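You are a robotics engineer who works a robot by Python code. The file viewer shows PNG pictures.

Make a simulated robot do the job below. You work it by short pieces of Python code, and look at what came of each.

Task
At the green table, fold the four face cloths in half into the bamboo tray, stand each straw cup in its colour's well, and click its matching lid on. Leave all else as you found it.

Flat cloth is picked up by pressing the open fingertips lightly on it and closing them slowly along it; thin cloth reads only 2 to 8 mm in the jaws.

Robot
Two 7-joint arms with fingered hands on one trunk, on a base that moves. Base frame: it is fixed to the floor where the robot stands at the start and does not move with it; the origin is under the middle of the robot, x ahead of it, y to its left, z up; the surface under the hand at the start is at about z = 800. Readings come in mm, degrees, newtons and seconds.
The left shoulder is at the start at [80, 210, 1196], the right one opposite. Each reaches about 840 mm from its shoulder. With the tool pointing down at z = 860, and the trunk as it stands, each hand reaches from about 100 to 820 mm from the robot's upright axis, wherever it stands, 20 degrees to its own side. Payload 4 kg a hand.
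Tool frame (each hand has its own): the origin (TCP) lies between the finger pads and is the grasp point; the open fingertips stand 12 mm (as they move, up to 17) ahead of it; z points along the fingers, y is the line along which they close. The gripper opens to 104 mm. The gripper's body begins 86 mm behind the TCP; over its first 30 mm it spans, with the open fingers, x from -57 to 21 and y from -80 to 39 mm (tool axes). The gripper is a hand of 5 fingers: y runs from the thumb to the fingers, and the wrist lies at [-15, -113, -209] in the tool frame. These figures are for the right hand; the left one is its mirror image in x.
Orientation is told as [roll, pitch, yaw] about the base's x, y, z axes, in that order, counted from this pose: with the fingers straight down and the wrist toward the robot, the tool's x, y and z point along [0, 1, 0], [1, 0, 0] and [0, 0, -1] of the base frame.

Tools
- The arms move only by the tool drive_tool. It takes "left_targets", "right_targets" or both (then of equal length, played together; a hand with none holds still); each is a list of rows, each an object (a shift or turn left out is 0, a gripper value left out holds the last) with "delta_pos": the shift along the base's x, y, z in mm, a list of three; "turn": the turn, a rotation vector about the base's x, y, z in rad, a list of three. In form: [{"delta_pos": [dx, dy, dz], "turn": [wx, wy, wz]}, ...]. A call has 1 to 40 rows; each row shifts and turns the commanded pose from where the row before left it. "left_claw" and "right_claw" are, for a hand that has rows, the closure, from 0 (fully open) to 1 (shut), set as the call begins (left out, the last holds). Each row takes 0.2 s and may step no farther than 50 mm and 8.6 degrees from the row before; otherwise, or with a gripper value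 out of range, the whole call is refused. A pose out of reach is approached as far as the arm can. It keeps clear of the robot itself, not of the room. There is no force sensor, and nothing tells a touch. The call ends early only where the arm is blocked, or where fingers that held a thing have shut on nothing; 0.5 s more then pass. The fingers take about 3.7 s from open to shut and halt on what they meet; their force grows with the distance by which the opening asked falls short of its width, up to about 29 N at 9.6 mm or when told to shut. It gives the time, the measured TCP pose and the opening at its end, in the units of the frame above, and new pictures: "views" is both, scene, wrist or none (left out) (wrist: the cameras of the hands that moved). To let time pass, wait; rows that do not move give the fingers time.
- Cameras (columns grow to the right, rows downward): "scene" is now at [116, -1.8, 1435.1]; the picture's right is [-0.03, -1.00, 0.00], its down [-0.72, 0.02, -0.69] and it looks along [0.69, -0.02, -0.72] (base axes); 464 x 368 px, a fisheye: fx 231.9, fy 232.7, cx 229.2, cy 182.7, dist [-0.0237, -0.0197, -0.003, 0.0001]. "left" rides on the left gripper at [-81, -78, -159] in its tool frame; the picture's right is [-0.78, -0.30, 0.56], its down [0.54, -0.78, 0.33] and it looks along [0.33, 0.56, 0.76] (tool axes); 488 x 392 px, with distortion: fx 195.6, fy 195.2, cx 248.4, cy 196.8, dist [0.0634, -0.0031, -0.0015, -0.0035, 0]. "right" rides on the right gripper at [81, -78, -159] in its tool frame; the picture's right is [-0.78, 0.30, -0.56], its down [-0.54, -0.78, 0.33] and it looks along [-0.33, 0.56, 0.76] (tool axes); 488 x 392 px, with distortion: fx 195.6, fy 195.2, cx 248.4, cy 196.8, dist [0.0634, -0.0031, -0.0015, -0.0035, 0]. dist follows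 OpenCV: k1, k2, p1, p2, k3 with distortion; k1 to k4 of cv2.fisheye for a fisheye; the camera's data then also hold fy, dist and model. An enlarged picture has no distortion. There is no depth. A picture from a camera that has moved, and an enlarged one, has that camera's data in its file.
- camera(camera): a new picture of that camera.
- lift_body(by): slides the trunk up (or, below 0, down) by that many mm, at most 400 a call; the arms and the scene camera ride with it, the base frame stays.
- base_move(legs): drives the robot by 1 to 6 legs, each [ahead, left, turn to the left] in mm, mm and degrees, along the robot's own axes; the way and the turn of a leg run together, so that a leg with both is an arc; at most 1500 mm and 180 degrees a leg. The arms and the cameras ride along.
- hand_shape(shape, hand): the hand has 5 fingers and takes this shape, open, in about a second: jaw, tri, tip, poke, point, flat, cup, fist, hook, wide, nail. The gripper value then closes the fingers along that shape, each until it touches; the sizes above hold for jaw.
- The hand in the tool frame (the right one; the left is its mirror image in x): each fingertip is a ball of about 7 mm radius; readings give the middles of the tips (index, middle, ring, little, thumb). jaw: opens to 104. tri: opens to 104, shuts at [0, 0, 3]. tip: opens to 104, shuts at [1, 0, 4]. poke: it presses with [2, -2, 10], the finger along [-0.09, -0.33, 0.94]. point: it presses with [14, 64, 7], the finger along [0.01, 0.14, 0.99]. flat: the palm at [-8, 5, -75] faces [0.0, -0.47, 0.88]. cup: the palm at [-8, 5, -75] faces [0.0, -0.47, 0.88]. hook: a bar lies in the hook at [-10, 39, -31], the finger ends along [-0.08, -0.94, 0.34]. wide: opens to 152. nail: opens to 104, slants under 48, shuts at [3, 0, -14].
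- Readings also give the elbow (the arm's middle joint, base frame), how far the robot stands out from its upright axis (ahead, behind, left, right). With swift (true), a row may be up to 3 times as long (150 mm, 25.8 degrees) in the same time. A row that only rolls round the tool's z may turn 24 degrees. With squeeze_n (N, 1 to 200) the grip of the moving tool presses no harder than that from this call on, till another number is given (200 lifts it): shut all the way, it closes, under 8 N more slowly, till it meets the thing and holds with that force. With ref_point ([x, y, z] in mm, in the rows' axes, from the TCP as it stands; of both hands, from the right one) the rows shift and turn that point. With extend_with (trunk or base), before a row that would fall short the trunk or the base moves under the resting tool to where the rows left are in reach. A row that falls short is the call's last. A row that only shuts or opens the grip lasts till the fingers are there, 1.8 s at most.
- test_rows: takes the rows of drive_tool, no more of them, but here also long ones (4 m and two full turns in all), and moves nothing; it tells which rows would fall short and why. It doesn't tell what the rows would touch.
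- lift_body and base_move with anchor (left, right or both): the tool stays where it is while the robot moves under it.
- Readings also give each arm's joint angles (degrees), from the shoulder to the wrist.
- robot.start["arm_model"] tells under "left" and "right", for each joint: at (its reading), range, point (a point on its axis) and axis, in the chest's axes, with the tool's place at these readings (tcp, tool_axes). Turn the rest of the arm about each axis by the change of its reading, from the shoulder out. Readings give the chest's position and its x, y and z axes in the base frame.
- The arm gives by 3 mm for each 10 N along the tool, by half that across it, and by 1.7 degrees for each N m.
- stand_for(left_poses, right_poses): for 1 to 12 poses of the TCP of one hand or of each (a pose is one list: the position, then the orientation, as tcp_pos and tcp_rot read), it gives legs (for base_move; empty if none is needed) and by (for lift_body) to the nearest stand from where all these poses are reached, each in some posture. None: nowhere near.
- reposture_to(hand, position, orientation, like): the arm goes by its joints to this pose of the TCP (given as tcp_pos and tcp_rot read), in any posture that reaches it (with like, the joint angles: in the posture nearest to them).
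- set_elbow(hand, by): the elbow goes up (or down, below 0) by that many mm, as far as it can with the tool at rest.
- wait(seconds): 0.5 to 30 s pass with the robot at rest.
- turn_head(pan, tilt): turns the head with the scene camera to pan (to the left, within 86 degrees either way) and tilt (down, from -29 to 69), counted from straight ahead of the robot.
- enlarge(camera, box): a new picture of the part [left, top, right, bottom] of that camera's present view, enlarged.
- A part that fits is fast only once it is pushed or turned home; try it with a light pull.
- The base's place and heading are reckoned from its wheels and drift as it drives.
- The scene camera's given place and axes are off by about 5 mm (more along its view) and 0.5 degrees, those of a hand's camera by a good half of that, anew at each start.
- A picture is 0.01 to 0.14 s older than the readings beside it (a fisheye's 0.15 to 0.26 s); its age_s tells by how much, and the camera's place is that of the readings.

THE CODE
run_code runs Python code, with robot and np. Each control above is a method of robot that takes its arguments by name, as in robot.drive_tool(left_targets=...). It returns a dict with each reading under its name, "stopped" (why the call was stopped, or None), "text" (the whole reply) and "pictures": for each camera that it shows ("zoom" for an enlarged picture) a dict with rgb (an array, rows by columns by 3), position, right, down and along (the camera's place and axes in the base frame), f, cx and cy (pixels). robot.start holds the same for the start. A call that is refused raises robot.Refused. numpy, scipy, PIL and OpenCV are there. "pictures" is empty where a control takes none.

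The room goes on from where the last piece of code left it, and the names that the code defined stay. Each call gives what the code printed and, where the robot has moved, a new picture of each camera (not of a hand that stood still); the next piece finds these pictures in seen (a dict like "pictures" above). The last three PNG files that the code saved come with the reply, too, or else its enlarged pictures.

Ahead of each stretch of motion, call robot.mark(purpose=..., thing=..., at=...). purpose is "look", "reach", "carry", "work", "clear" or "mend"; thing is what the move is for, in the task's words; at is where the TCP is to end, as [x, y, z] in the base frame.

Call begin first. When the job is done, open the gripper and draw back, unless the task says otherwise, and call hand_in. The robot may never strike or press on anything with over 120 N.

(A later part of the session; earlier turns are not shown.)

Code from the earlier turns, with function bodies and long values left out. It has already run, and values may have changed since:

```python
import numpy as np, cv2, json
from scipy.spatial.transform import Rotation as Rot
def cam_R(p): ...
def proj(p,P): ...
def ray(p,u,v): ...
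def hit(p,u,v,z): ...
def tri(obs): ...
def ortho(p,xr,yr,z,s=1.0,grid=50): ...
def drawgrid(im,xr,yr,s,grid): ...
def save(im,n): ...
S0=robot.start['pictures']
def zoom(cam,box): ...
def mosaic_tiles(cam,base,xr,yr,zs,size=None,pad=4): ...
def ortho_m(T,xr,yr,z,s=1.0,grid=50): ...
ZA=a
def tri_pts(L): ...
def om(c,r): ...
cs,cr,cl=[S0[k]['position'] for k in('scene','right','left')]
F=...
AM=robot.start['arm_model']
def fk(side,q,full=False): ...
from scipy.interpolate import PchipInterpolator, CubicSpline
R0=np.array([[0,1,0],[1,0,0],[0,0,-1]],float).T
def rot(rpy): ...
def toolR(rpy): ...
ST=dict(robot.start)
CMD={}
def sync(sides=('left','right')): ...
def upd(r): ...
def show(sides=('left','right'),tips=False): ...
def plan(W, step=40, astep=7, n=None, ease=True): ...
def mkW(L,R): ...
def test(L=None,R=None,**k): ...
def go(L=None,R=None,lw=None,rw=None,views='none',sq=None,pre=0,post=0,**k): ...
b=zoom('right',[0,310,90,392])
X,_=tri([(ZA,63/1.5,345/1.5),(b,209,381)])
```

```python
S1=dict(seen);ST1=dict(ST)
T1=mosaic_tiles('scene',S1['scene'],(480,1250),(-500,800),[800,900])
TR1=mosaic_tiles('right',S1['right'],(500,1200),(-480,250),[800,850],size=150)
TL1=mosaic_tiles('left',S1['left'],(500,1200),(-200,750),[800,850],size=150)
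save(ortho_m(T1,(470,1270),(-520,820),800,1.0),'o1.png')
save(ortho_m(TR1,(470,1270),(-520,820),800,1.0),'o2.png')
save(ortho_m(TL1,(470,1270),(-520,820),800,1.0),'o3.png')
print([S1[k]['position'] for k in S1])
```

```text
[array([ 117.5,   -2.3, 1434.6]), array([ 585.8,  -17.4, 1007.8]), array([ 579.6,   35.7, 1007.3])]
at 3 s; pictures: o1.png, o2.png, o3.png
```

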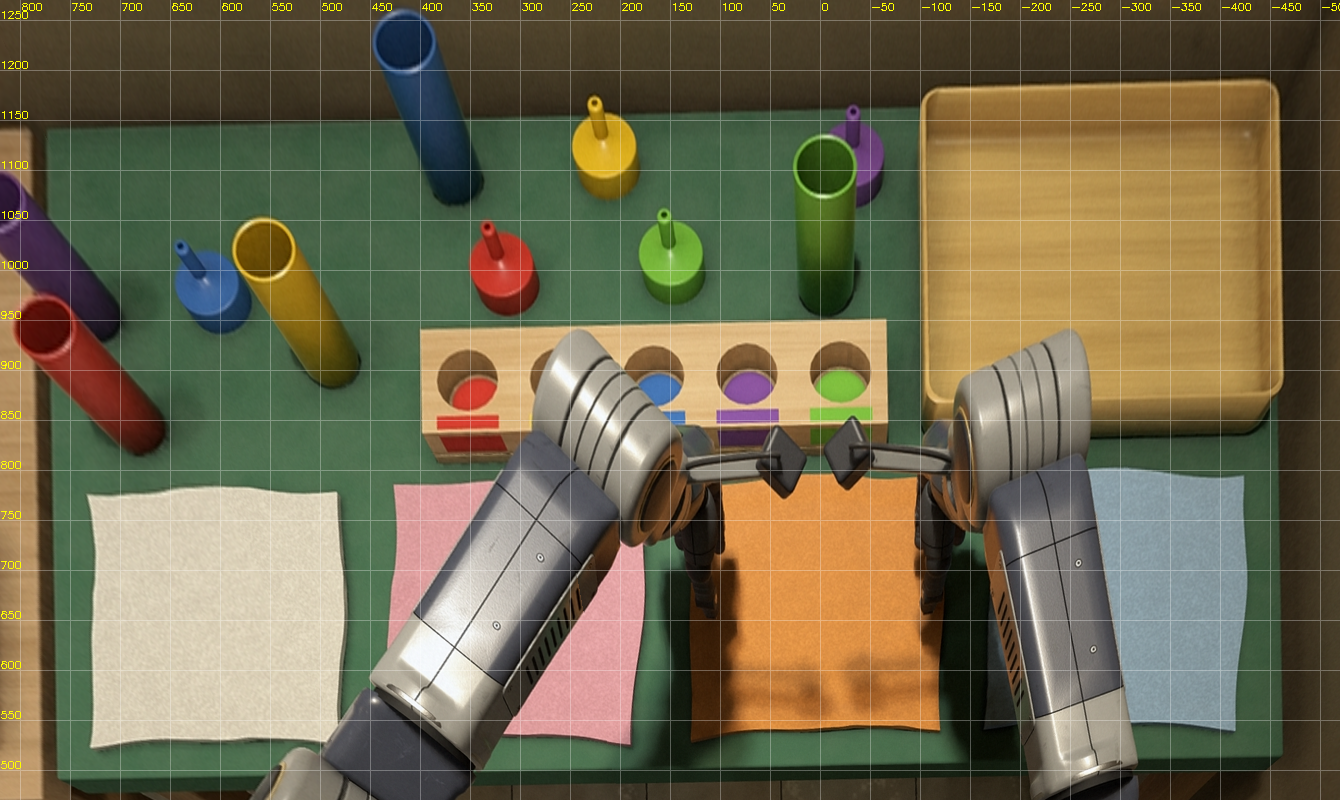

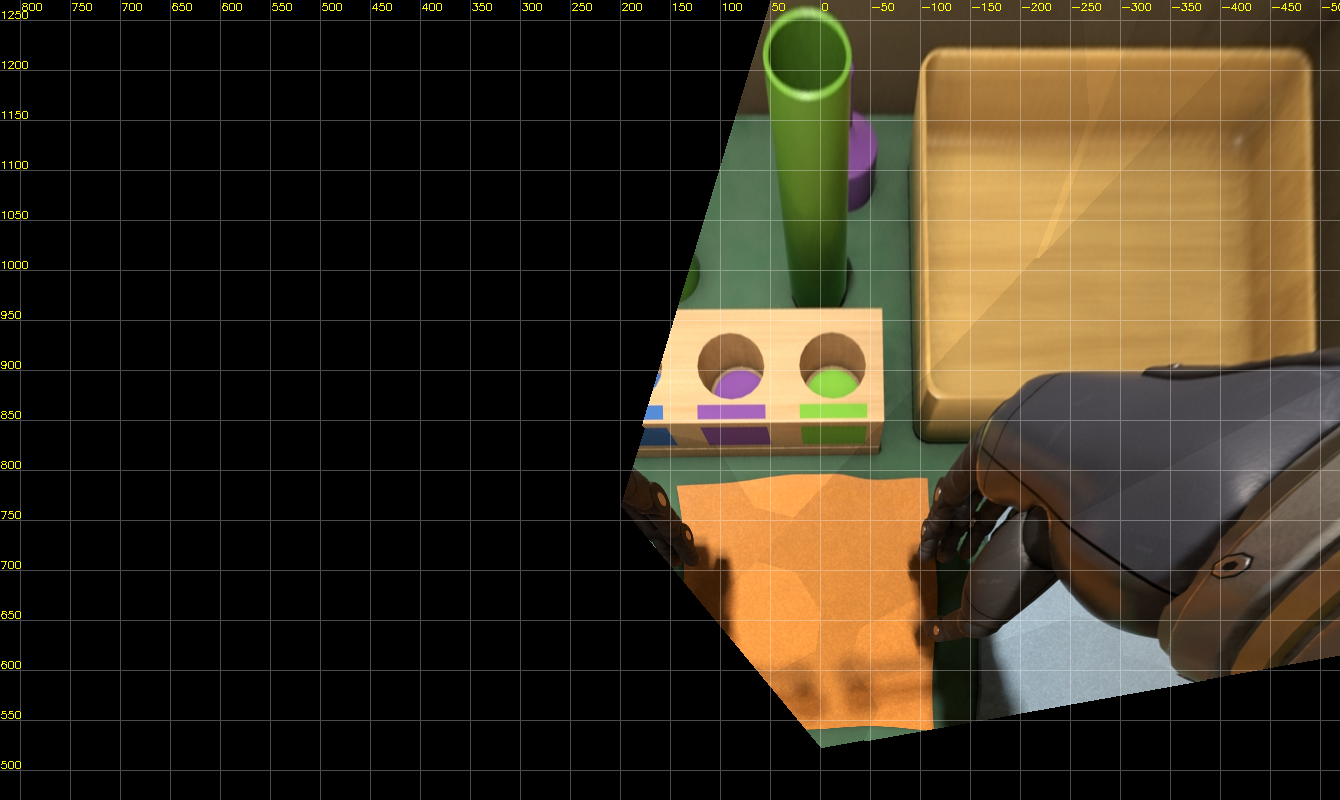

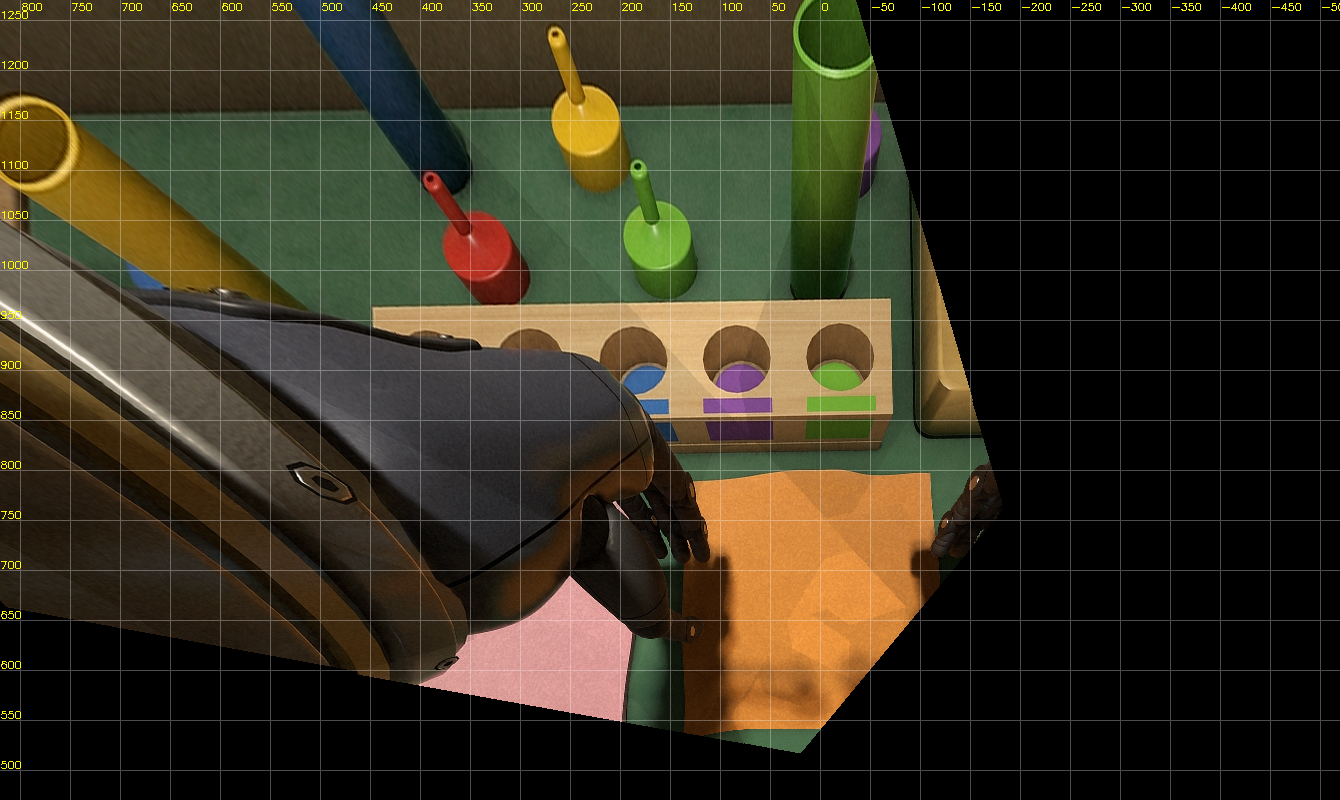

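```python
r=go(L=[([661,112,816],None)],R=[([665,-92,816],None)],step=15);show(tips=True)
r=go(L=[([661,112,812],None)],R=[([665,-92,812],None)]);show(tips=True)
```

```text
t 4.4 stopped None base [0.5, 0.3, -0.1] out [730.0, 270.0, 390.0, 280.0] chest [4.2, 0.3, 1195.1]
left [660.3, 111.4, 816.7] [-1.9, -0.2, -0.2] w 44.7 err [-0.7 -0.6  0.7] elbow [302.0, 314.0, 1021.0] q [20.7, 55.9, -69.5, 60.5, 29.0, -57.4, 41.0]
   tips [[-5.7, 29.5, 4.2], [11.1, 30.4, 3.3], [27.4, 30.5, -0.1], [41.4, 31.9, -11.7], [-0.2, -30.2, 2.5]]
right [663.6, -92.8, 816.0] [1.7, 0.2, 0.2] w 46.2 err [-1.4 -0.8  0. ] elbow [268.0, -205.0, 961.0] q [-3.3, 42.5, -16.2, 57.8, 1.1, -63.2, 19.1]
   tips [[5.7, 30.0, 3.7], [-11.7, 30.3, 2.9], [-27.6, 30.9, 0.0], [-42.4, 31.8, -11.8], [0.0, -30.7, 4.1]]
t 4.8 stopped None base [0.5, 0.3, -0.1] out [730.0, 270.0, 390.0, 280.0] chest [3.2, 0.3, 1195.3]
left [660.2, 111.5, 814.6] [-2.0, -0.3, -0.3] w 45.0 err [-0.8 -0.5  2.6] elbow [302.0, 312.9, 1020.0] q [20.6, 55.7, -69.5, 60.1, 28.8, -56.9, 41.0]
   tips [[-5.7, 29.5, 4.2], [10.1, 28.5, 4.1], [27.4, 30.5, -0.1], [41.4, 31.9, -11.7], [-0.2, -30.2, 2.5]]
right [664.5, -92.7, 814.4] [1.7, 0.0, 0.1] w 46.2 err [-0.5 -0.7  2.4] elbow [269.0, -204.0, 961.0] q [-3.4, 42.5, -16.2, 57.2, 1.0, -62.5, 19.2]
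   tips [[6.4, 29.2, 3.8], [-11.0, 28.8, 2.6], [-27.6, 30.9, 0.0], [-42.4, 31.8, -11.8], [0.0, -30.7, 4.1]]
at 5 s; pictures: scene, right, left
```

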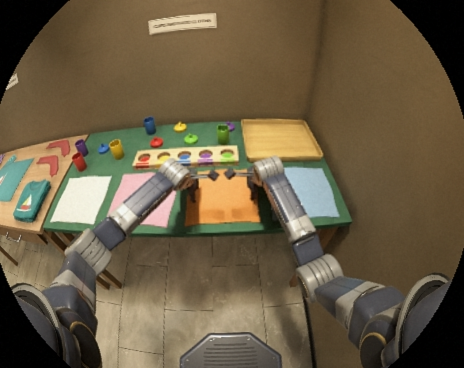

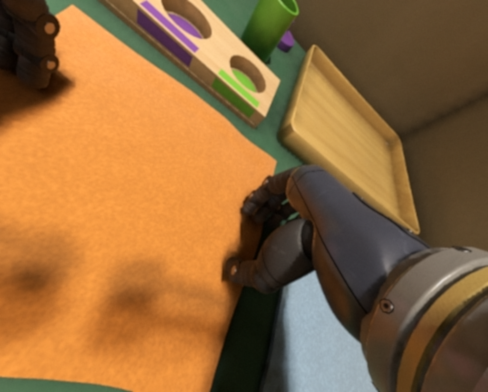

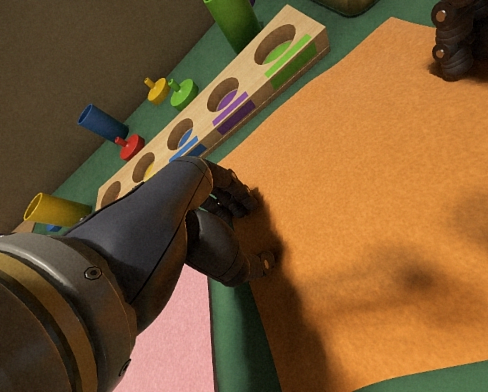

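```python
Z={'delta_pos':[0,0,0],'turn':[0,0,0]}
def grip(lw=None,rw=None,n=1,sq=None):
    kw={}
    if lw is not None: kw.update(left_targets=[Z]*n,left_claw=float(np.clip(1-lw/104,0,1)))
    if rw is not None: kw.update(right_targets=[Z]*n,right_claw=float(np.clip(1-rw/104,0,1)))
    if sq is not None: kw['squeeze_n']=sq
    r=upd(robot.drive_tool(**kw))
    if r['stopped']: print('STOPPED',r['stopped'])
    return r
robot.mark(purpose='work',thing='orange face cloth',at=[665,-92,812])
r=grip(0,0,n=10);show(tips=True)
a=zoom('right',[170,150,330,310]);b=zoom('left',[160,150,320,310]);c=zoom('scene',[170,150,280,240])
```

```text
t 9.1 stopped None base [0.5, 0.3, -0.1] out [710.0, 270.0, 390.0, 280.0] chest [1.9, 0.3, 1195.2]
left [659.9, 110.8, 817.0] [-2.1, -0.4, -0.2] w 0.0 err [-1.1 -1.2  5. ] elbow [302.0, 313.0, 1021.0] q [20.5, 55.9, -69.3, 60.0, 29.0, -57.0, 40.9]
   tips [[-6.5, 3.1, 4.5], [13.8, -0.5, 3.2], [27.0, -1.5, 1.5], [43.0, 0.7, -12.0], [-0.3, -9.1, 2.8]]
right [664.7, -91.7, 817.1] [1.8, -0.2, 0.2] w 0.0 err [-0.3  0.3  5.1] elbow [269.0, -204.0, 962.0] q [-3.5, 42.7, -16.1, 57.2, 1.1, -62.5, 19.3]
   tips [[7.4, 1.3, 3.1], [-13.0, 2.6, 3.3], [-27.8, -1.8, 0.1], [-42.4, 2.0, -11.2], [-1.2, -12.1, 3.8]]
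at 9 s; pictures: scene, right, left, 138_zoom.png, 139_zoom.png, 140_zoom.png
```

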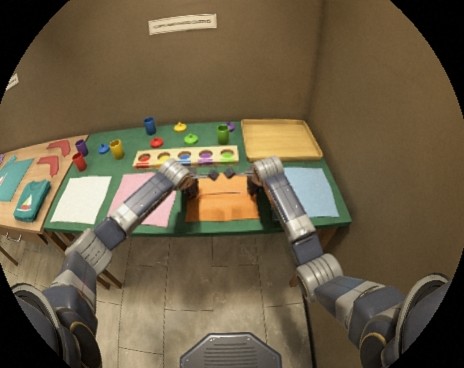

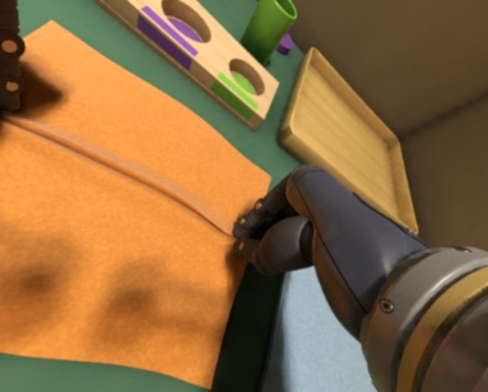

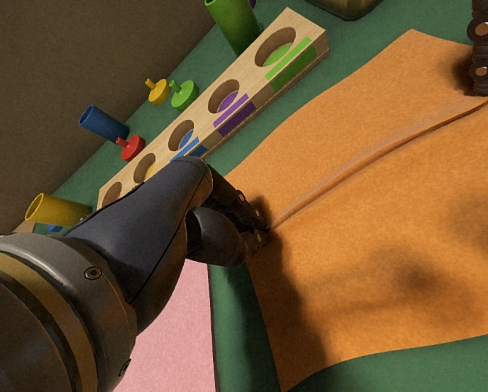

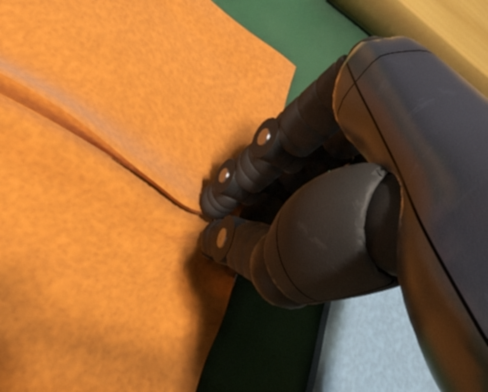

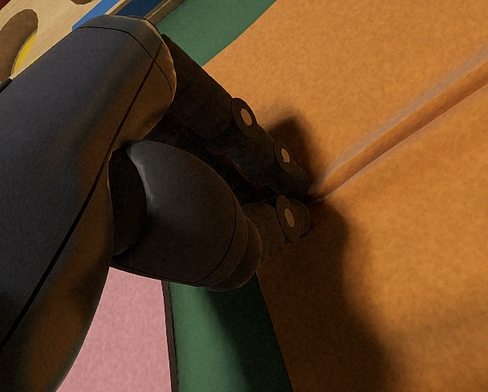

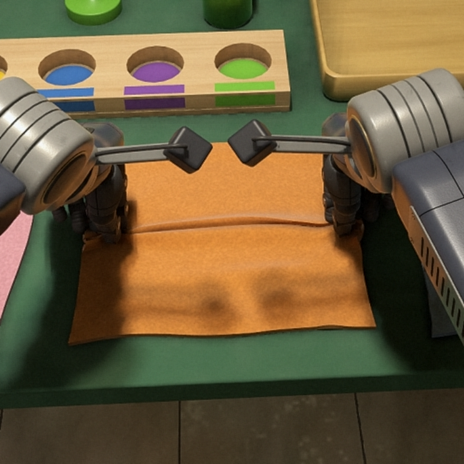

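```python
robot.mark(purpose='work',thing='orange face cloth',at=[665,-92,970])
r=go(L=[([661,112,865],None)],R=[([665,-92,865],None)],step=15);show(tips=True)
a=zoom('right',[170,150,330,310]);b=zoom('left',[160,150,320,310]);c=zoom('scene',[170,150,280,240])
```

```text
t 10.6 stopped None base [0.5, 0.3, -0.1] out [710.0, 270.0, 400.0, 280.0] chest [3.9, 0.4, 1195.0]
left [660.4, 111.2, 866.3] [-2.0, 0.0, -0.2] w 0.0 err [-0.6 -0.8  1.3] elbow [312.0, 321.0, 1039.0] q [21.5, 60.2, -67.9, 65.0, 32.2, -64.2, 40.5]
   tips [[-10.5, -0.4, 2.4], [11.4, -0.7, 1.6], [27.5, 3.8, 1.1], [43.0, 5.3, -12.9], [-0.3, 5.6, -3.3]]
right [664.0, -92.8, 865.5] [1.7, 0.2, 0.2] w 0.0 err [-1.  -0.8  0.5] elbow [280.0, -204.0, 971.0] q [-3.3, 45.5, -15.5, 62.6, 1.8, -70.9, 18.3]
   tips [[5.6, -2.0, 2.7], [-13.9, 5.6, 5.8], [-27.8, -1.8, 0.1], [-42.4, 2.0, -11.2], [-2.3, -0.4, -0.7]]
at 11 s; pictures: scene, right, left, 143_zoom.png, 144_zoom.png, 145_zoom.png
```

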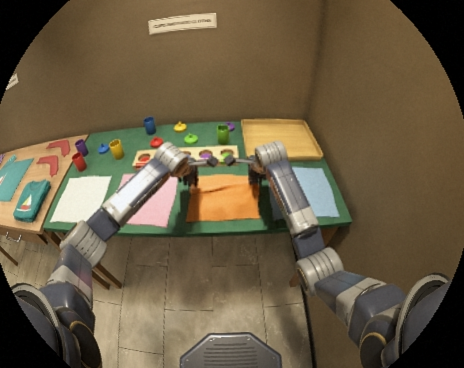

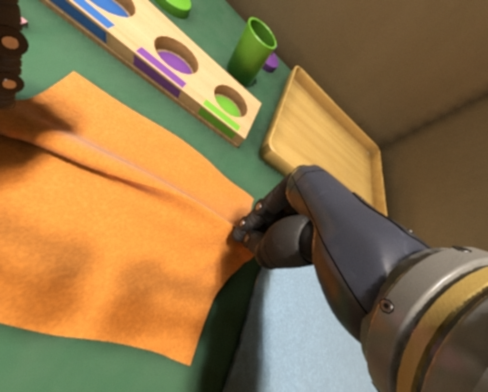

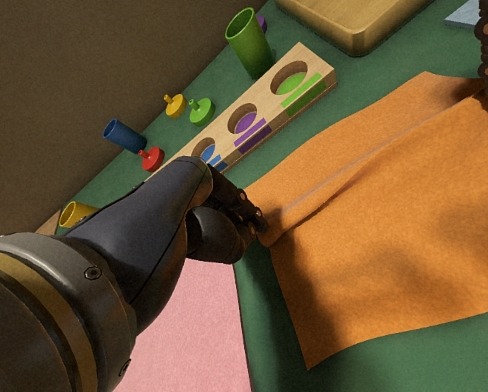

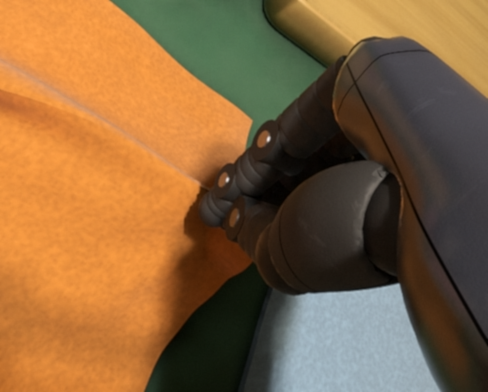

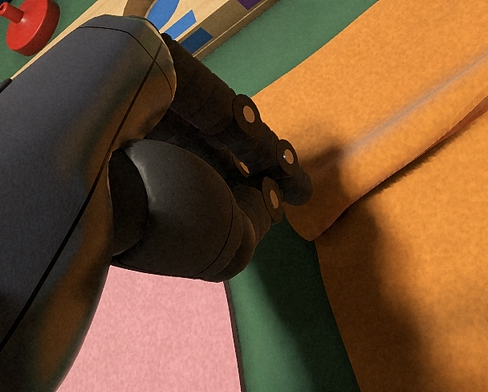

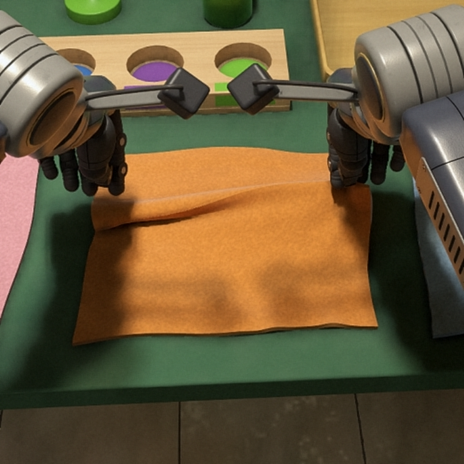

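```python
a=zoom('left',[408,40,488,120]);b=zoom('scene',[180,160,265,230]);c=zoom('right',[0,40,140,180])
for im,n in((a,'a'),(b,'b'),(c,'c')): save(cv2.resize(im['rgb'],None,fx=2,fy=2,interpolation=cv2.INTER_CUBIC),n+'.png')
```

```text
at 11 s; pictures: a.png, b.png, c.png
```

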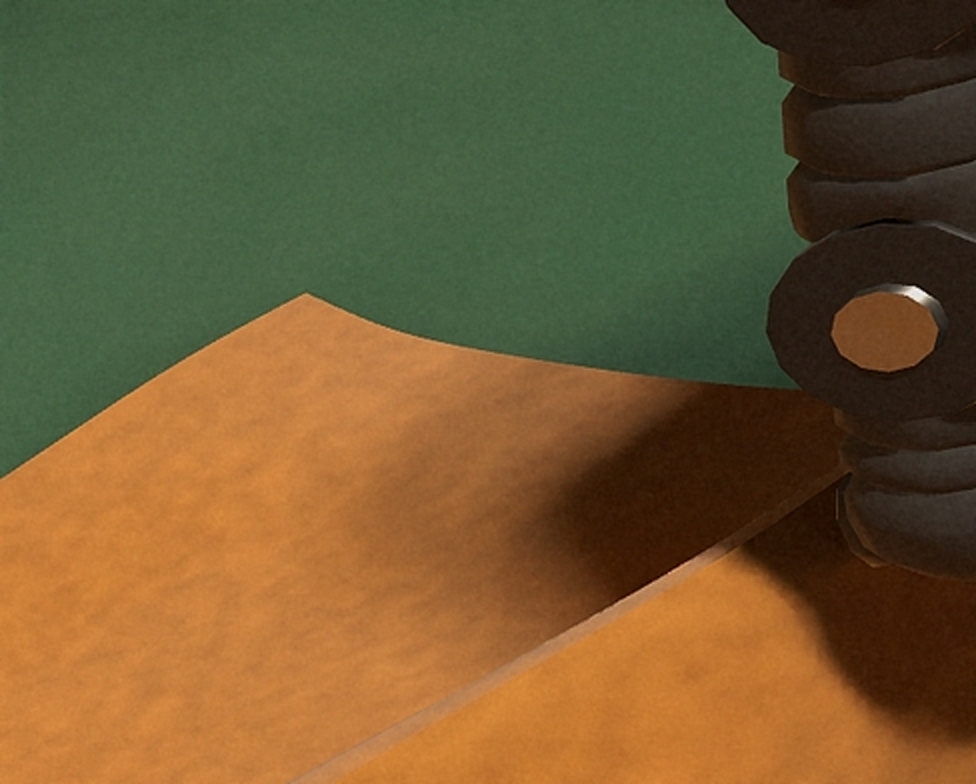

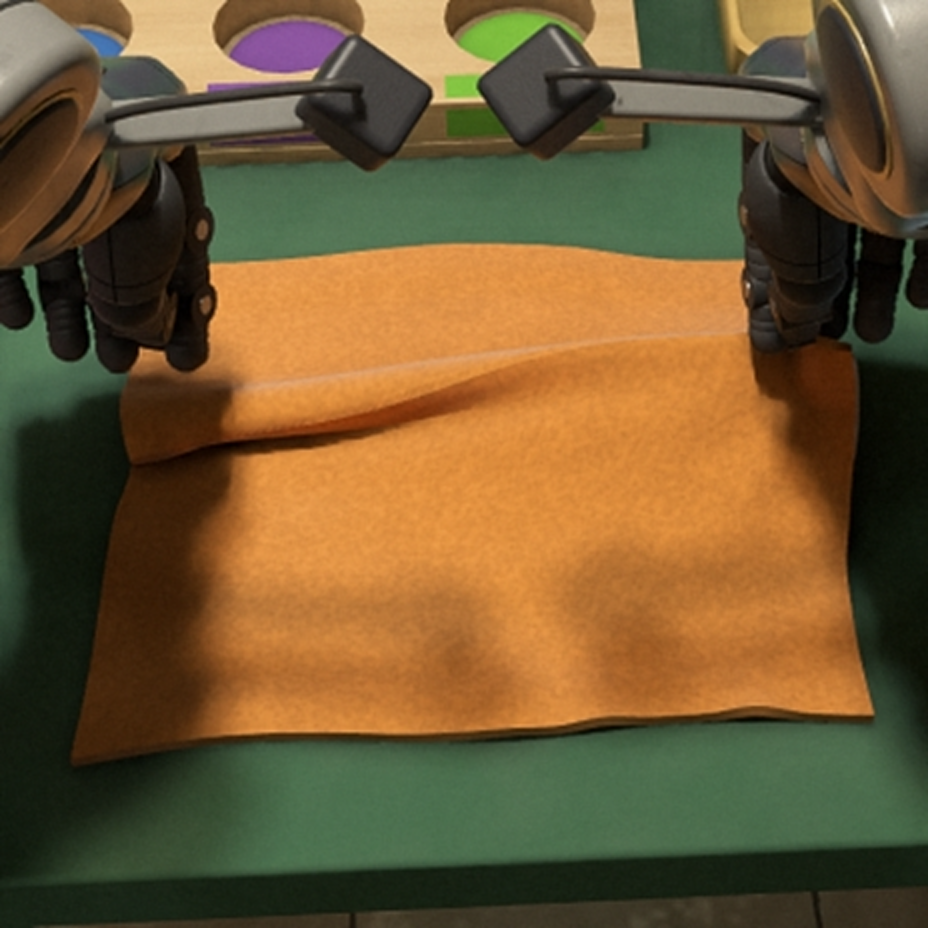

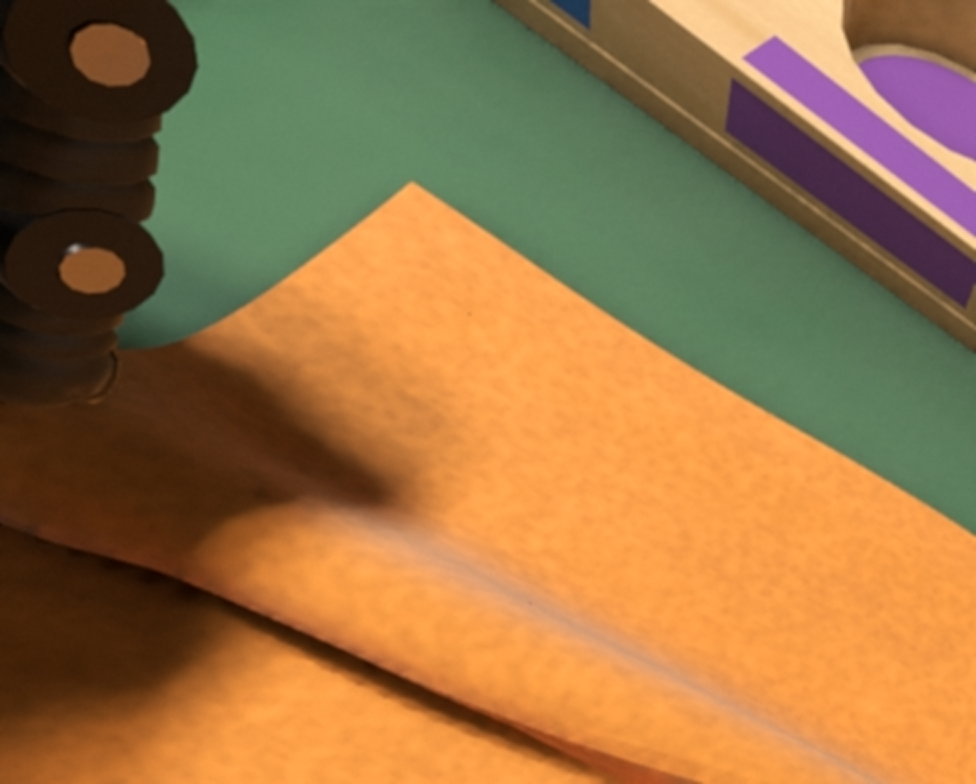

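```python
S=dict(seen)
xr,yr=(520,820),(-150,200)
A=mosaic_tiles('scene',S['scene'],xr,yr,[800,850]);B=mosaic_tiles('left',S['left'],xr,yr,[800,850],size=170);C=mosaic_tiles('right',S['right'],xr,yr,[800,850],size=170)
save(ortho_m(A,xr,yr,803,2.5,25),'a.png');save(ortho_m(B,xr,yr,803,2.5,25),'b.png');save(ortho_m(C,xr,yr,803,2.5,25),'c.png')
print([(k,S[k]['position']) for k in S])
```

```text
[('scene', array([ 117.8,   -2.3, 1434.4])), ('right', array([ 586.3,  -16.7, 1027.4])), ('left', array([ 581.8,   36. , 1028.1]))]
at 11 s; pictures: a.png, b.png, c.png
```

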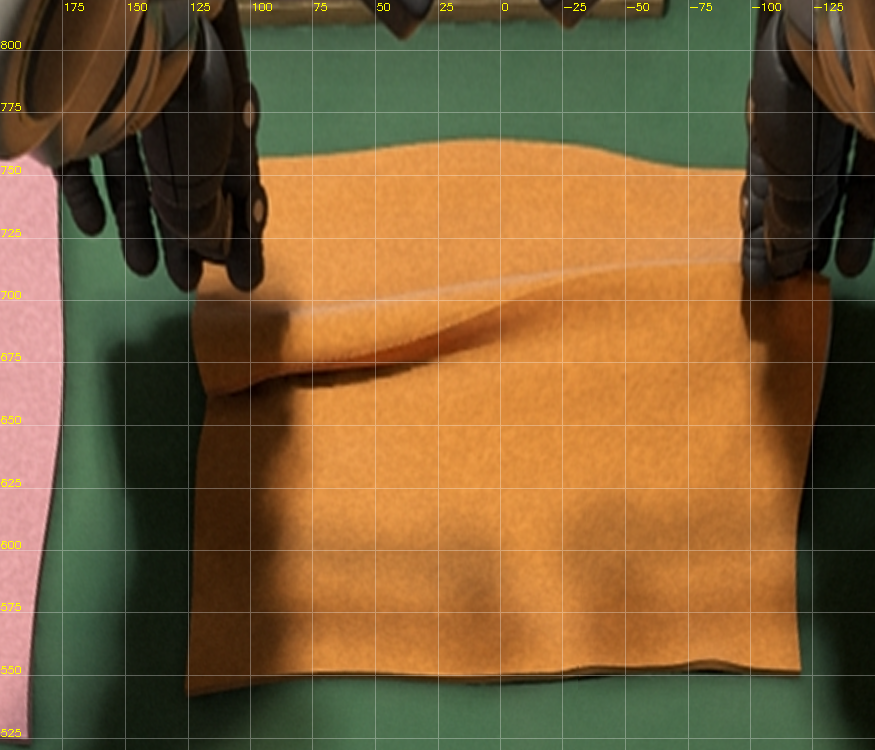

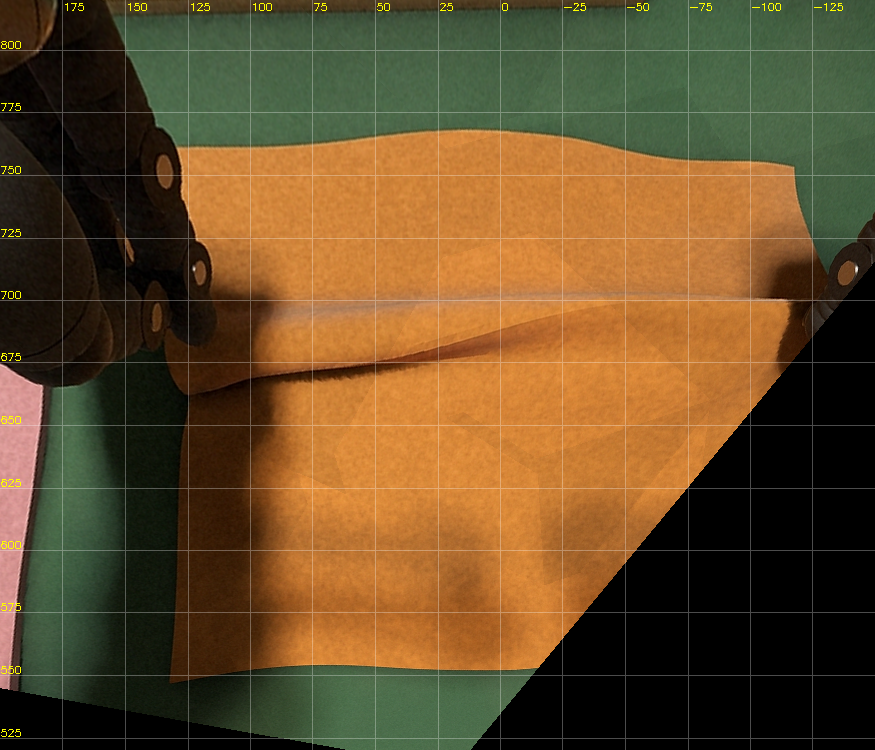

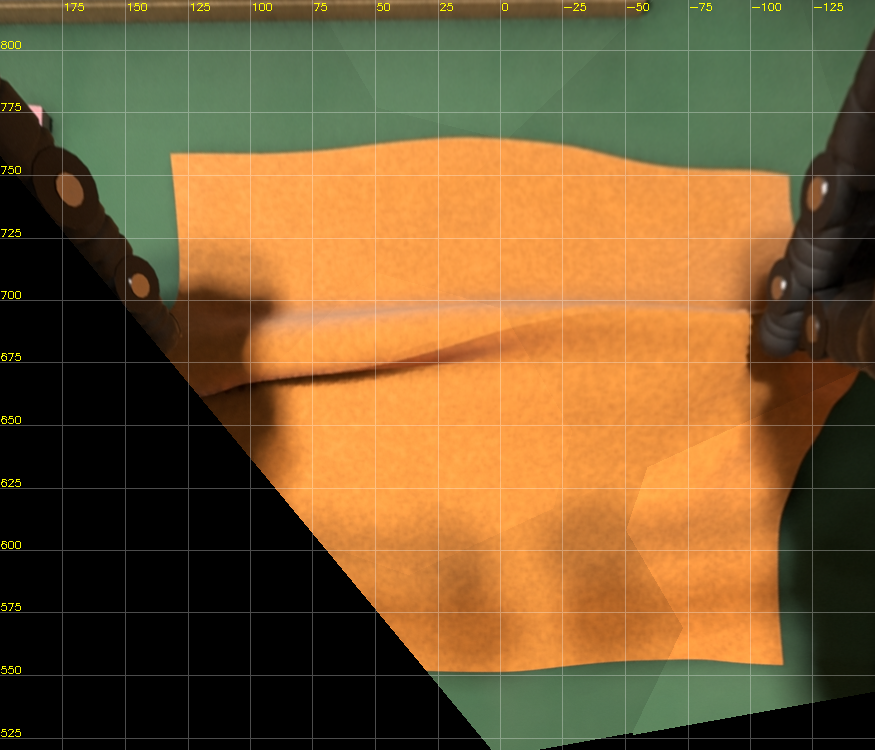

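```python
def big(cam,box,n,f=2):
    p=zoom(cam,box);save(cv2.resize(p['rgb'],None,fx=f,fy=f,interpolation=cv2.INTER_CUBIC),n+'.png');return p
def bright(p,n,f=2,g=0.6):
    im=(255*(p['rgb']/255.)**g).astype(np.uint8);save(cv2.resize(im,None,fx=f,fy=f,interpolation=cv2.INTER_CUBIC),n+'.png')
bright(zoom('right',[205,200,287,275]),'a');bright(zoom('scene',[235,160,280,205]),'b');bright(zoom('left',[215,190,297,270]),'c')
```

```text
at 11 s; pictures: a.png, b.png, c.png
```

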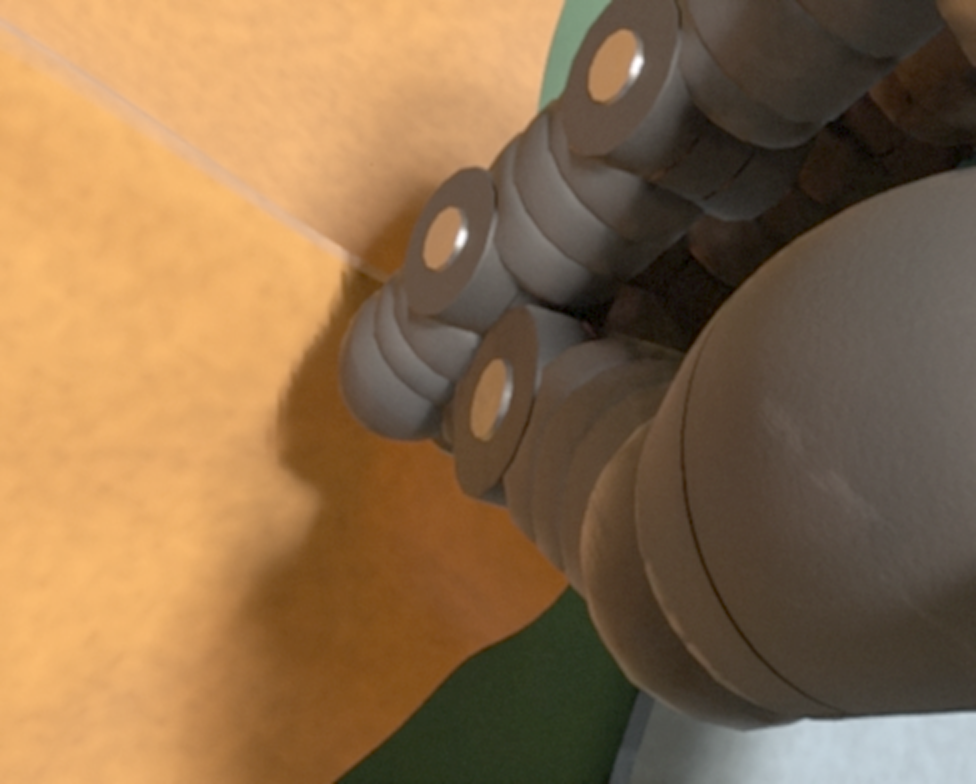

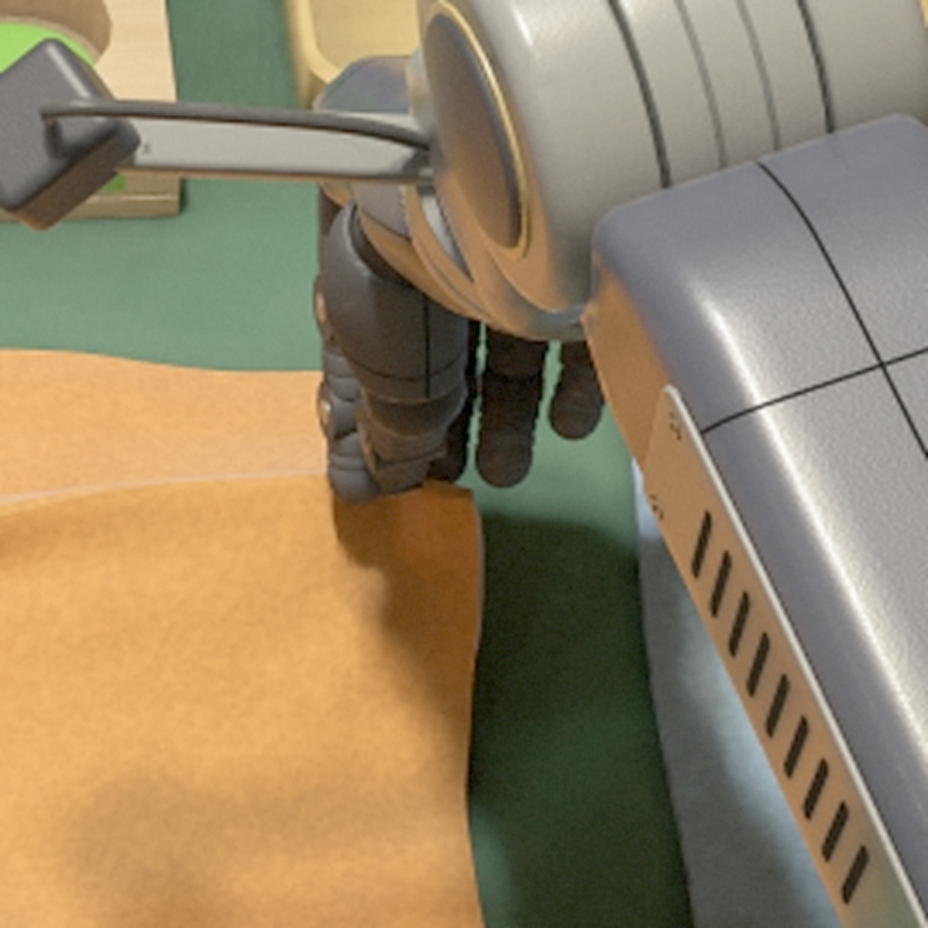

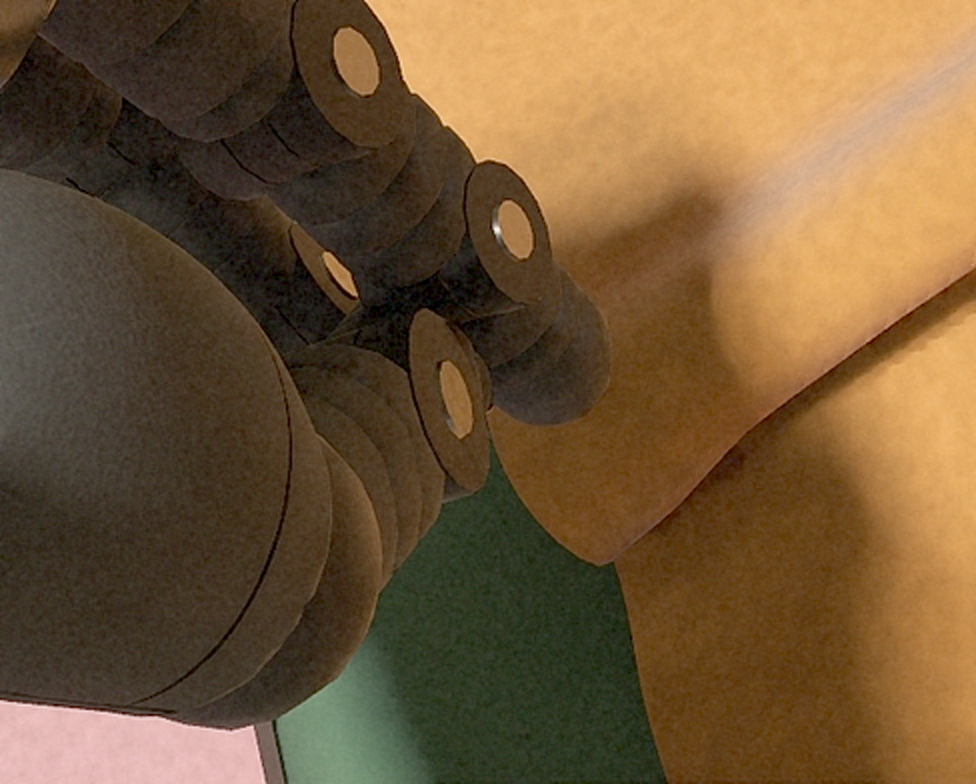

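```python
robot.mark(purpose='mend',thing='orange face cloth',at=[656,-94,835])
r=go(L=[([655,110,850],[-2.5,-0.5,0])],R=[([656,-93,835],[2.5,-0.5,0])],lw=76,step=15)
r=go(L=[([655,109,835],None)],R=[([656,-93,835],None)],rw=76,step=4,post=9)
show(tips=True)
def maps(xr,yr,z=803,s=2.5,cams=('scene','left','right'),grid=25,zs=None):
    out={}
    for cam,n in zip(cams,'abc'):
        base=robot.camera(camera=cam)['pictures'][cam]
        T=mosaic_tiles(cam,base,xr,yr,zs or [z,z+40],size=90 if cam=='scene' else 170)
        out[cam]=T;save(ortho_m(T,xr,yr,z,s,grid),n+'.png')
    return out
M=maps((520,820),(-150,200))
```

```text
t 14.8 stopped None base [0.5, 0.3, -0.1] out [730.0, 270.0, 400.0, 280.0] chest [4.0, 0.3, 1195.0]
left [654.5, 109.0, 835.6] [-2.5, -0.4, -0.2] w 78.0 err [-0.5  0.   0.6] elbow [301.0, 319.0, 1023.0] q [22.0, 56.4, -68.8, 64.4, 29.2, -60.5, 41.5]
   tips [[-6.9, 45.4, 4.1], [10.5, 44.6, 4.1], [28.2, 44.7, 0.1], [42.3, 46.5, -14.5], [0.1, -46.1, 2.6]]
right [654.9, -93.5, 835.0] [2.4, -0.2, 0.2] w 75.0 err [-1.1 -0.5  0. ] elbow [263.0, -206.0, 957.0] q [-2.9, 41.3, -15.5, 63.2, 1.4, -66.8, 18.6]
   tips [[6.5, 44.8, 4.0], [-11.0, 44.5, 3.9], [-26.9, 45.2, 0.2], [-42.4, 47.1, -13.9], [0.0, -46.4, 3.1]]
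at 15 s; pictures: scene, right, left, a.png, b.png, c.png
```

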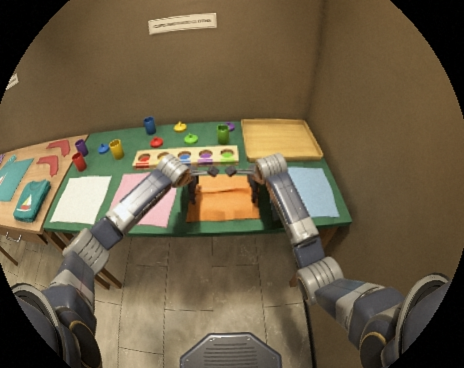

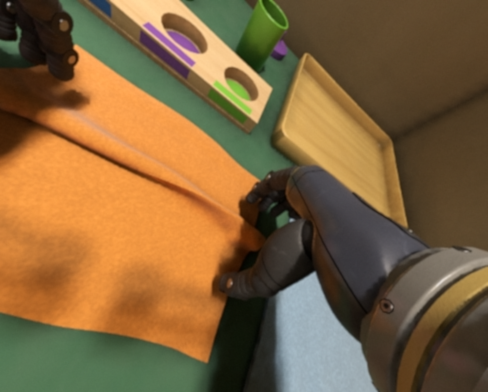

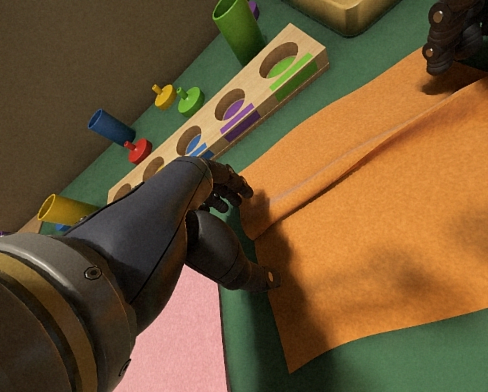

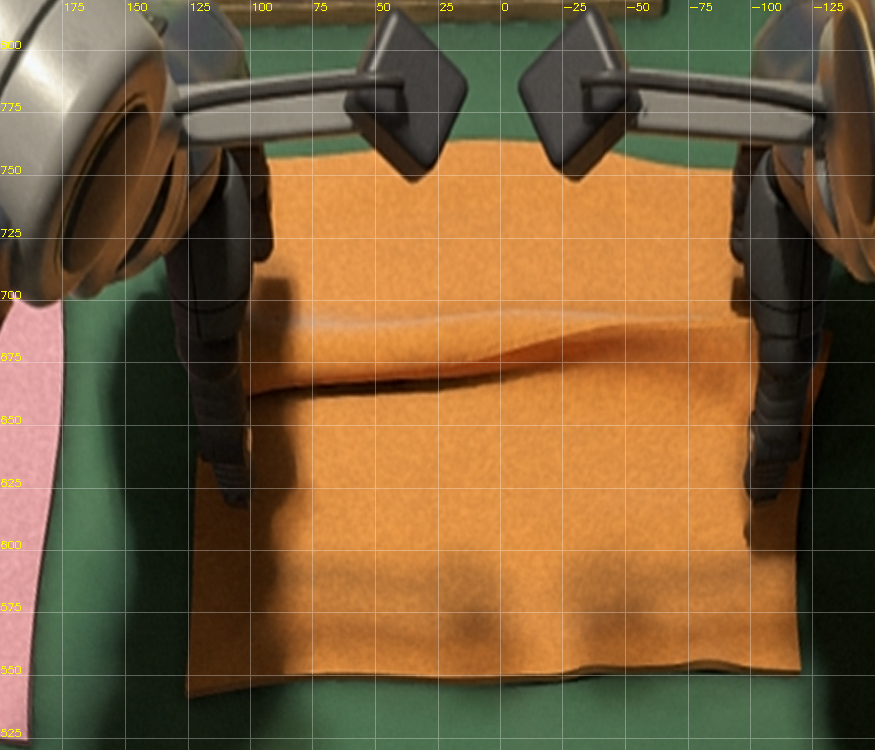

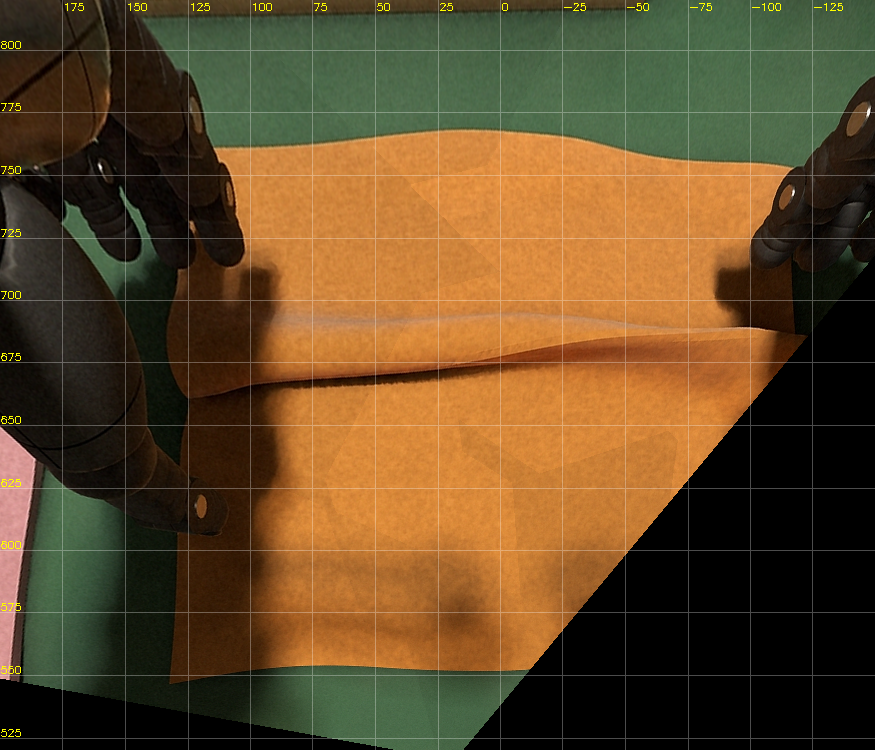

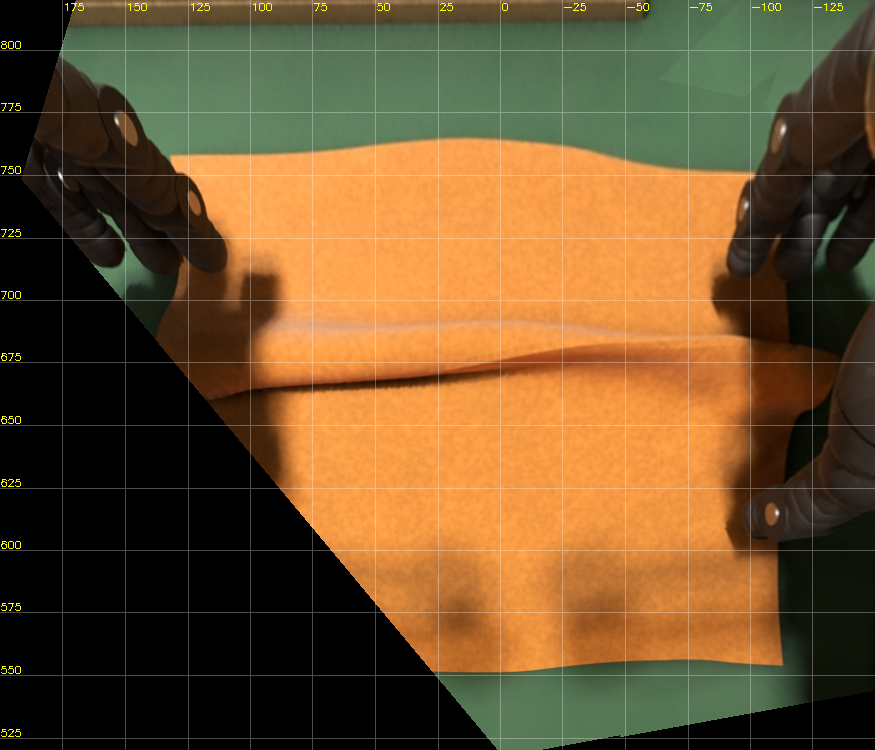

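```python
robot.mark(purpose='mend',thing='orange face cloth',at=[654,-92,813])
r=go(L=[([655,109,812.5],[-2.5,-0.7,0])],R=[([654.5,-92,812.5],[2.5,-0.7,0])],step=10,post=1);show(tips=True)
r=grip(28,28,n=1);show(tips=True)
M=maps((520,820),(-150,200))
```

```text
t 15.8 stopped None base [0.5, 0.3, -0.1] out [730.0, 270.0, 390.0, 280.0] chest [3.0, 0.2, 1195.2]
left [653.7, 108.7, 815.0] [-2.6, -0.9, -0.2] w 77.7 err [-1.3 -0.3  2.5] elbow [296.0, 316.0, 1014.0] q [21.6, 54.3, -69.3, 62.5, 27.2, -57.3, 41.9]
   tips [[-6.9, 45.4, 4.1], [10.5, 44.6, 4.1], [28.2, 44.7, 0.1], [42.3, 46.5, -14.5], [0.1, -46.1, 2.6]]
right [653.9, -92.8, 814.6] [2.4, -0.9, 0.2] w 75.0 err [-0.6 -0.8  2.1] elbow [256.0, -206.0, 952.0] q [-3.1, 39.6, -15.7, 61.5, 0.6, -62.9, 19.2]
   tips [[6.5, 44.8, 4.0], [-11.0, 44.5, 3.9], [-26.9, 45.2, 0.2], [-42.4, 47.1, -13.9], [0.0, -46.4, 3.1]]
t 17.5 stopped None base [0.5, 0.3, -0.1] out [710.0, 270.0, 390.0, 280.0] chest [3.4, 0.4, 1195.0]
left [654.3, 109.2, 814.6] [-2.6, -0.9, -0.1] w 17.7 err [-0.7  0.2  2.1] elbow [296.0, 316.0, 1014.0] q [21.6, 54.3, -69.2, 62.5, 27.2, -57.2, 41.9]
   tips [[-5.7, 9.8, 2.6], [10.7, 14.8, 1.9], [27.8, 10.1, 0.1], [42.4, 11.5, -12.0], [-1.3, -13.5, 1.5]]
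right [654.4, -92.4, 813.9] [2.4, -0.9, 0.2] w 21.3 err [-0.1 -0.4  1.4] elbow [256.0, -206.0, 952.0] q [-3.1, 39.6, -15.7, 61.4, 0.6, -62.8, 19.2]
   tips [[5.4, 13.2, 1.6], [-11.5, 17.1, 2.4], [-26.6, 13.5, -0.3], [-42.2, 15.0, -12.4], [0.9, -9.8, -0.2]]
at 18 s; pictures: scene, right, left, a.png, b.png, c.png
```

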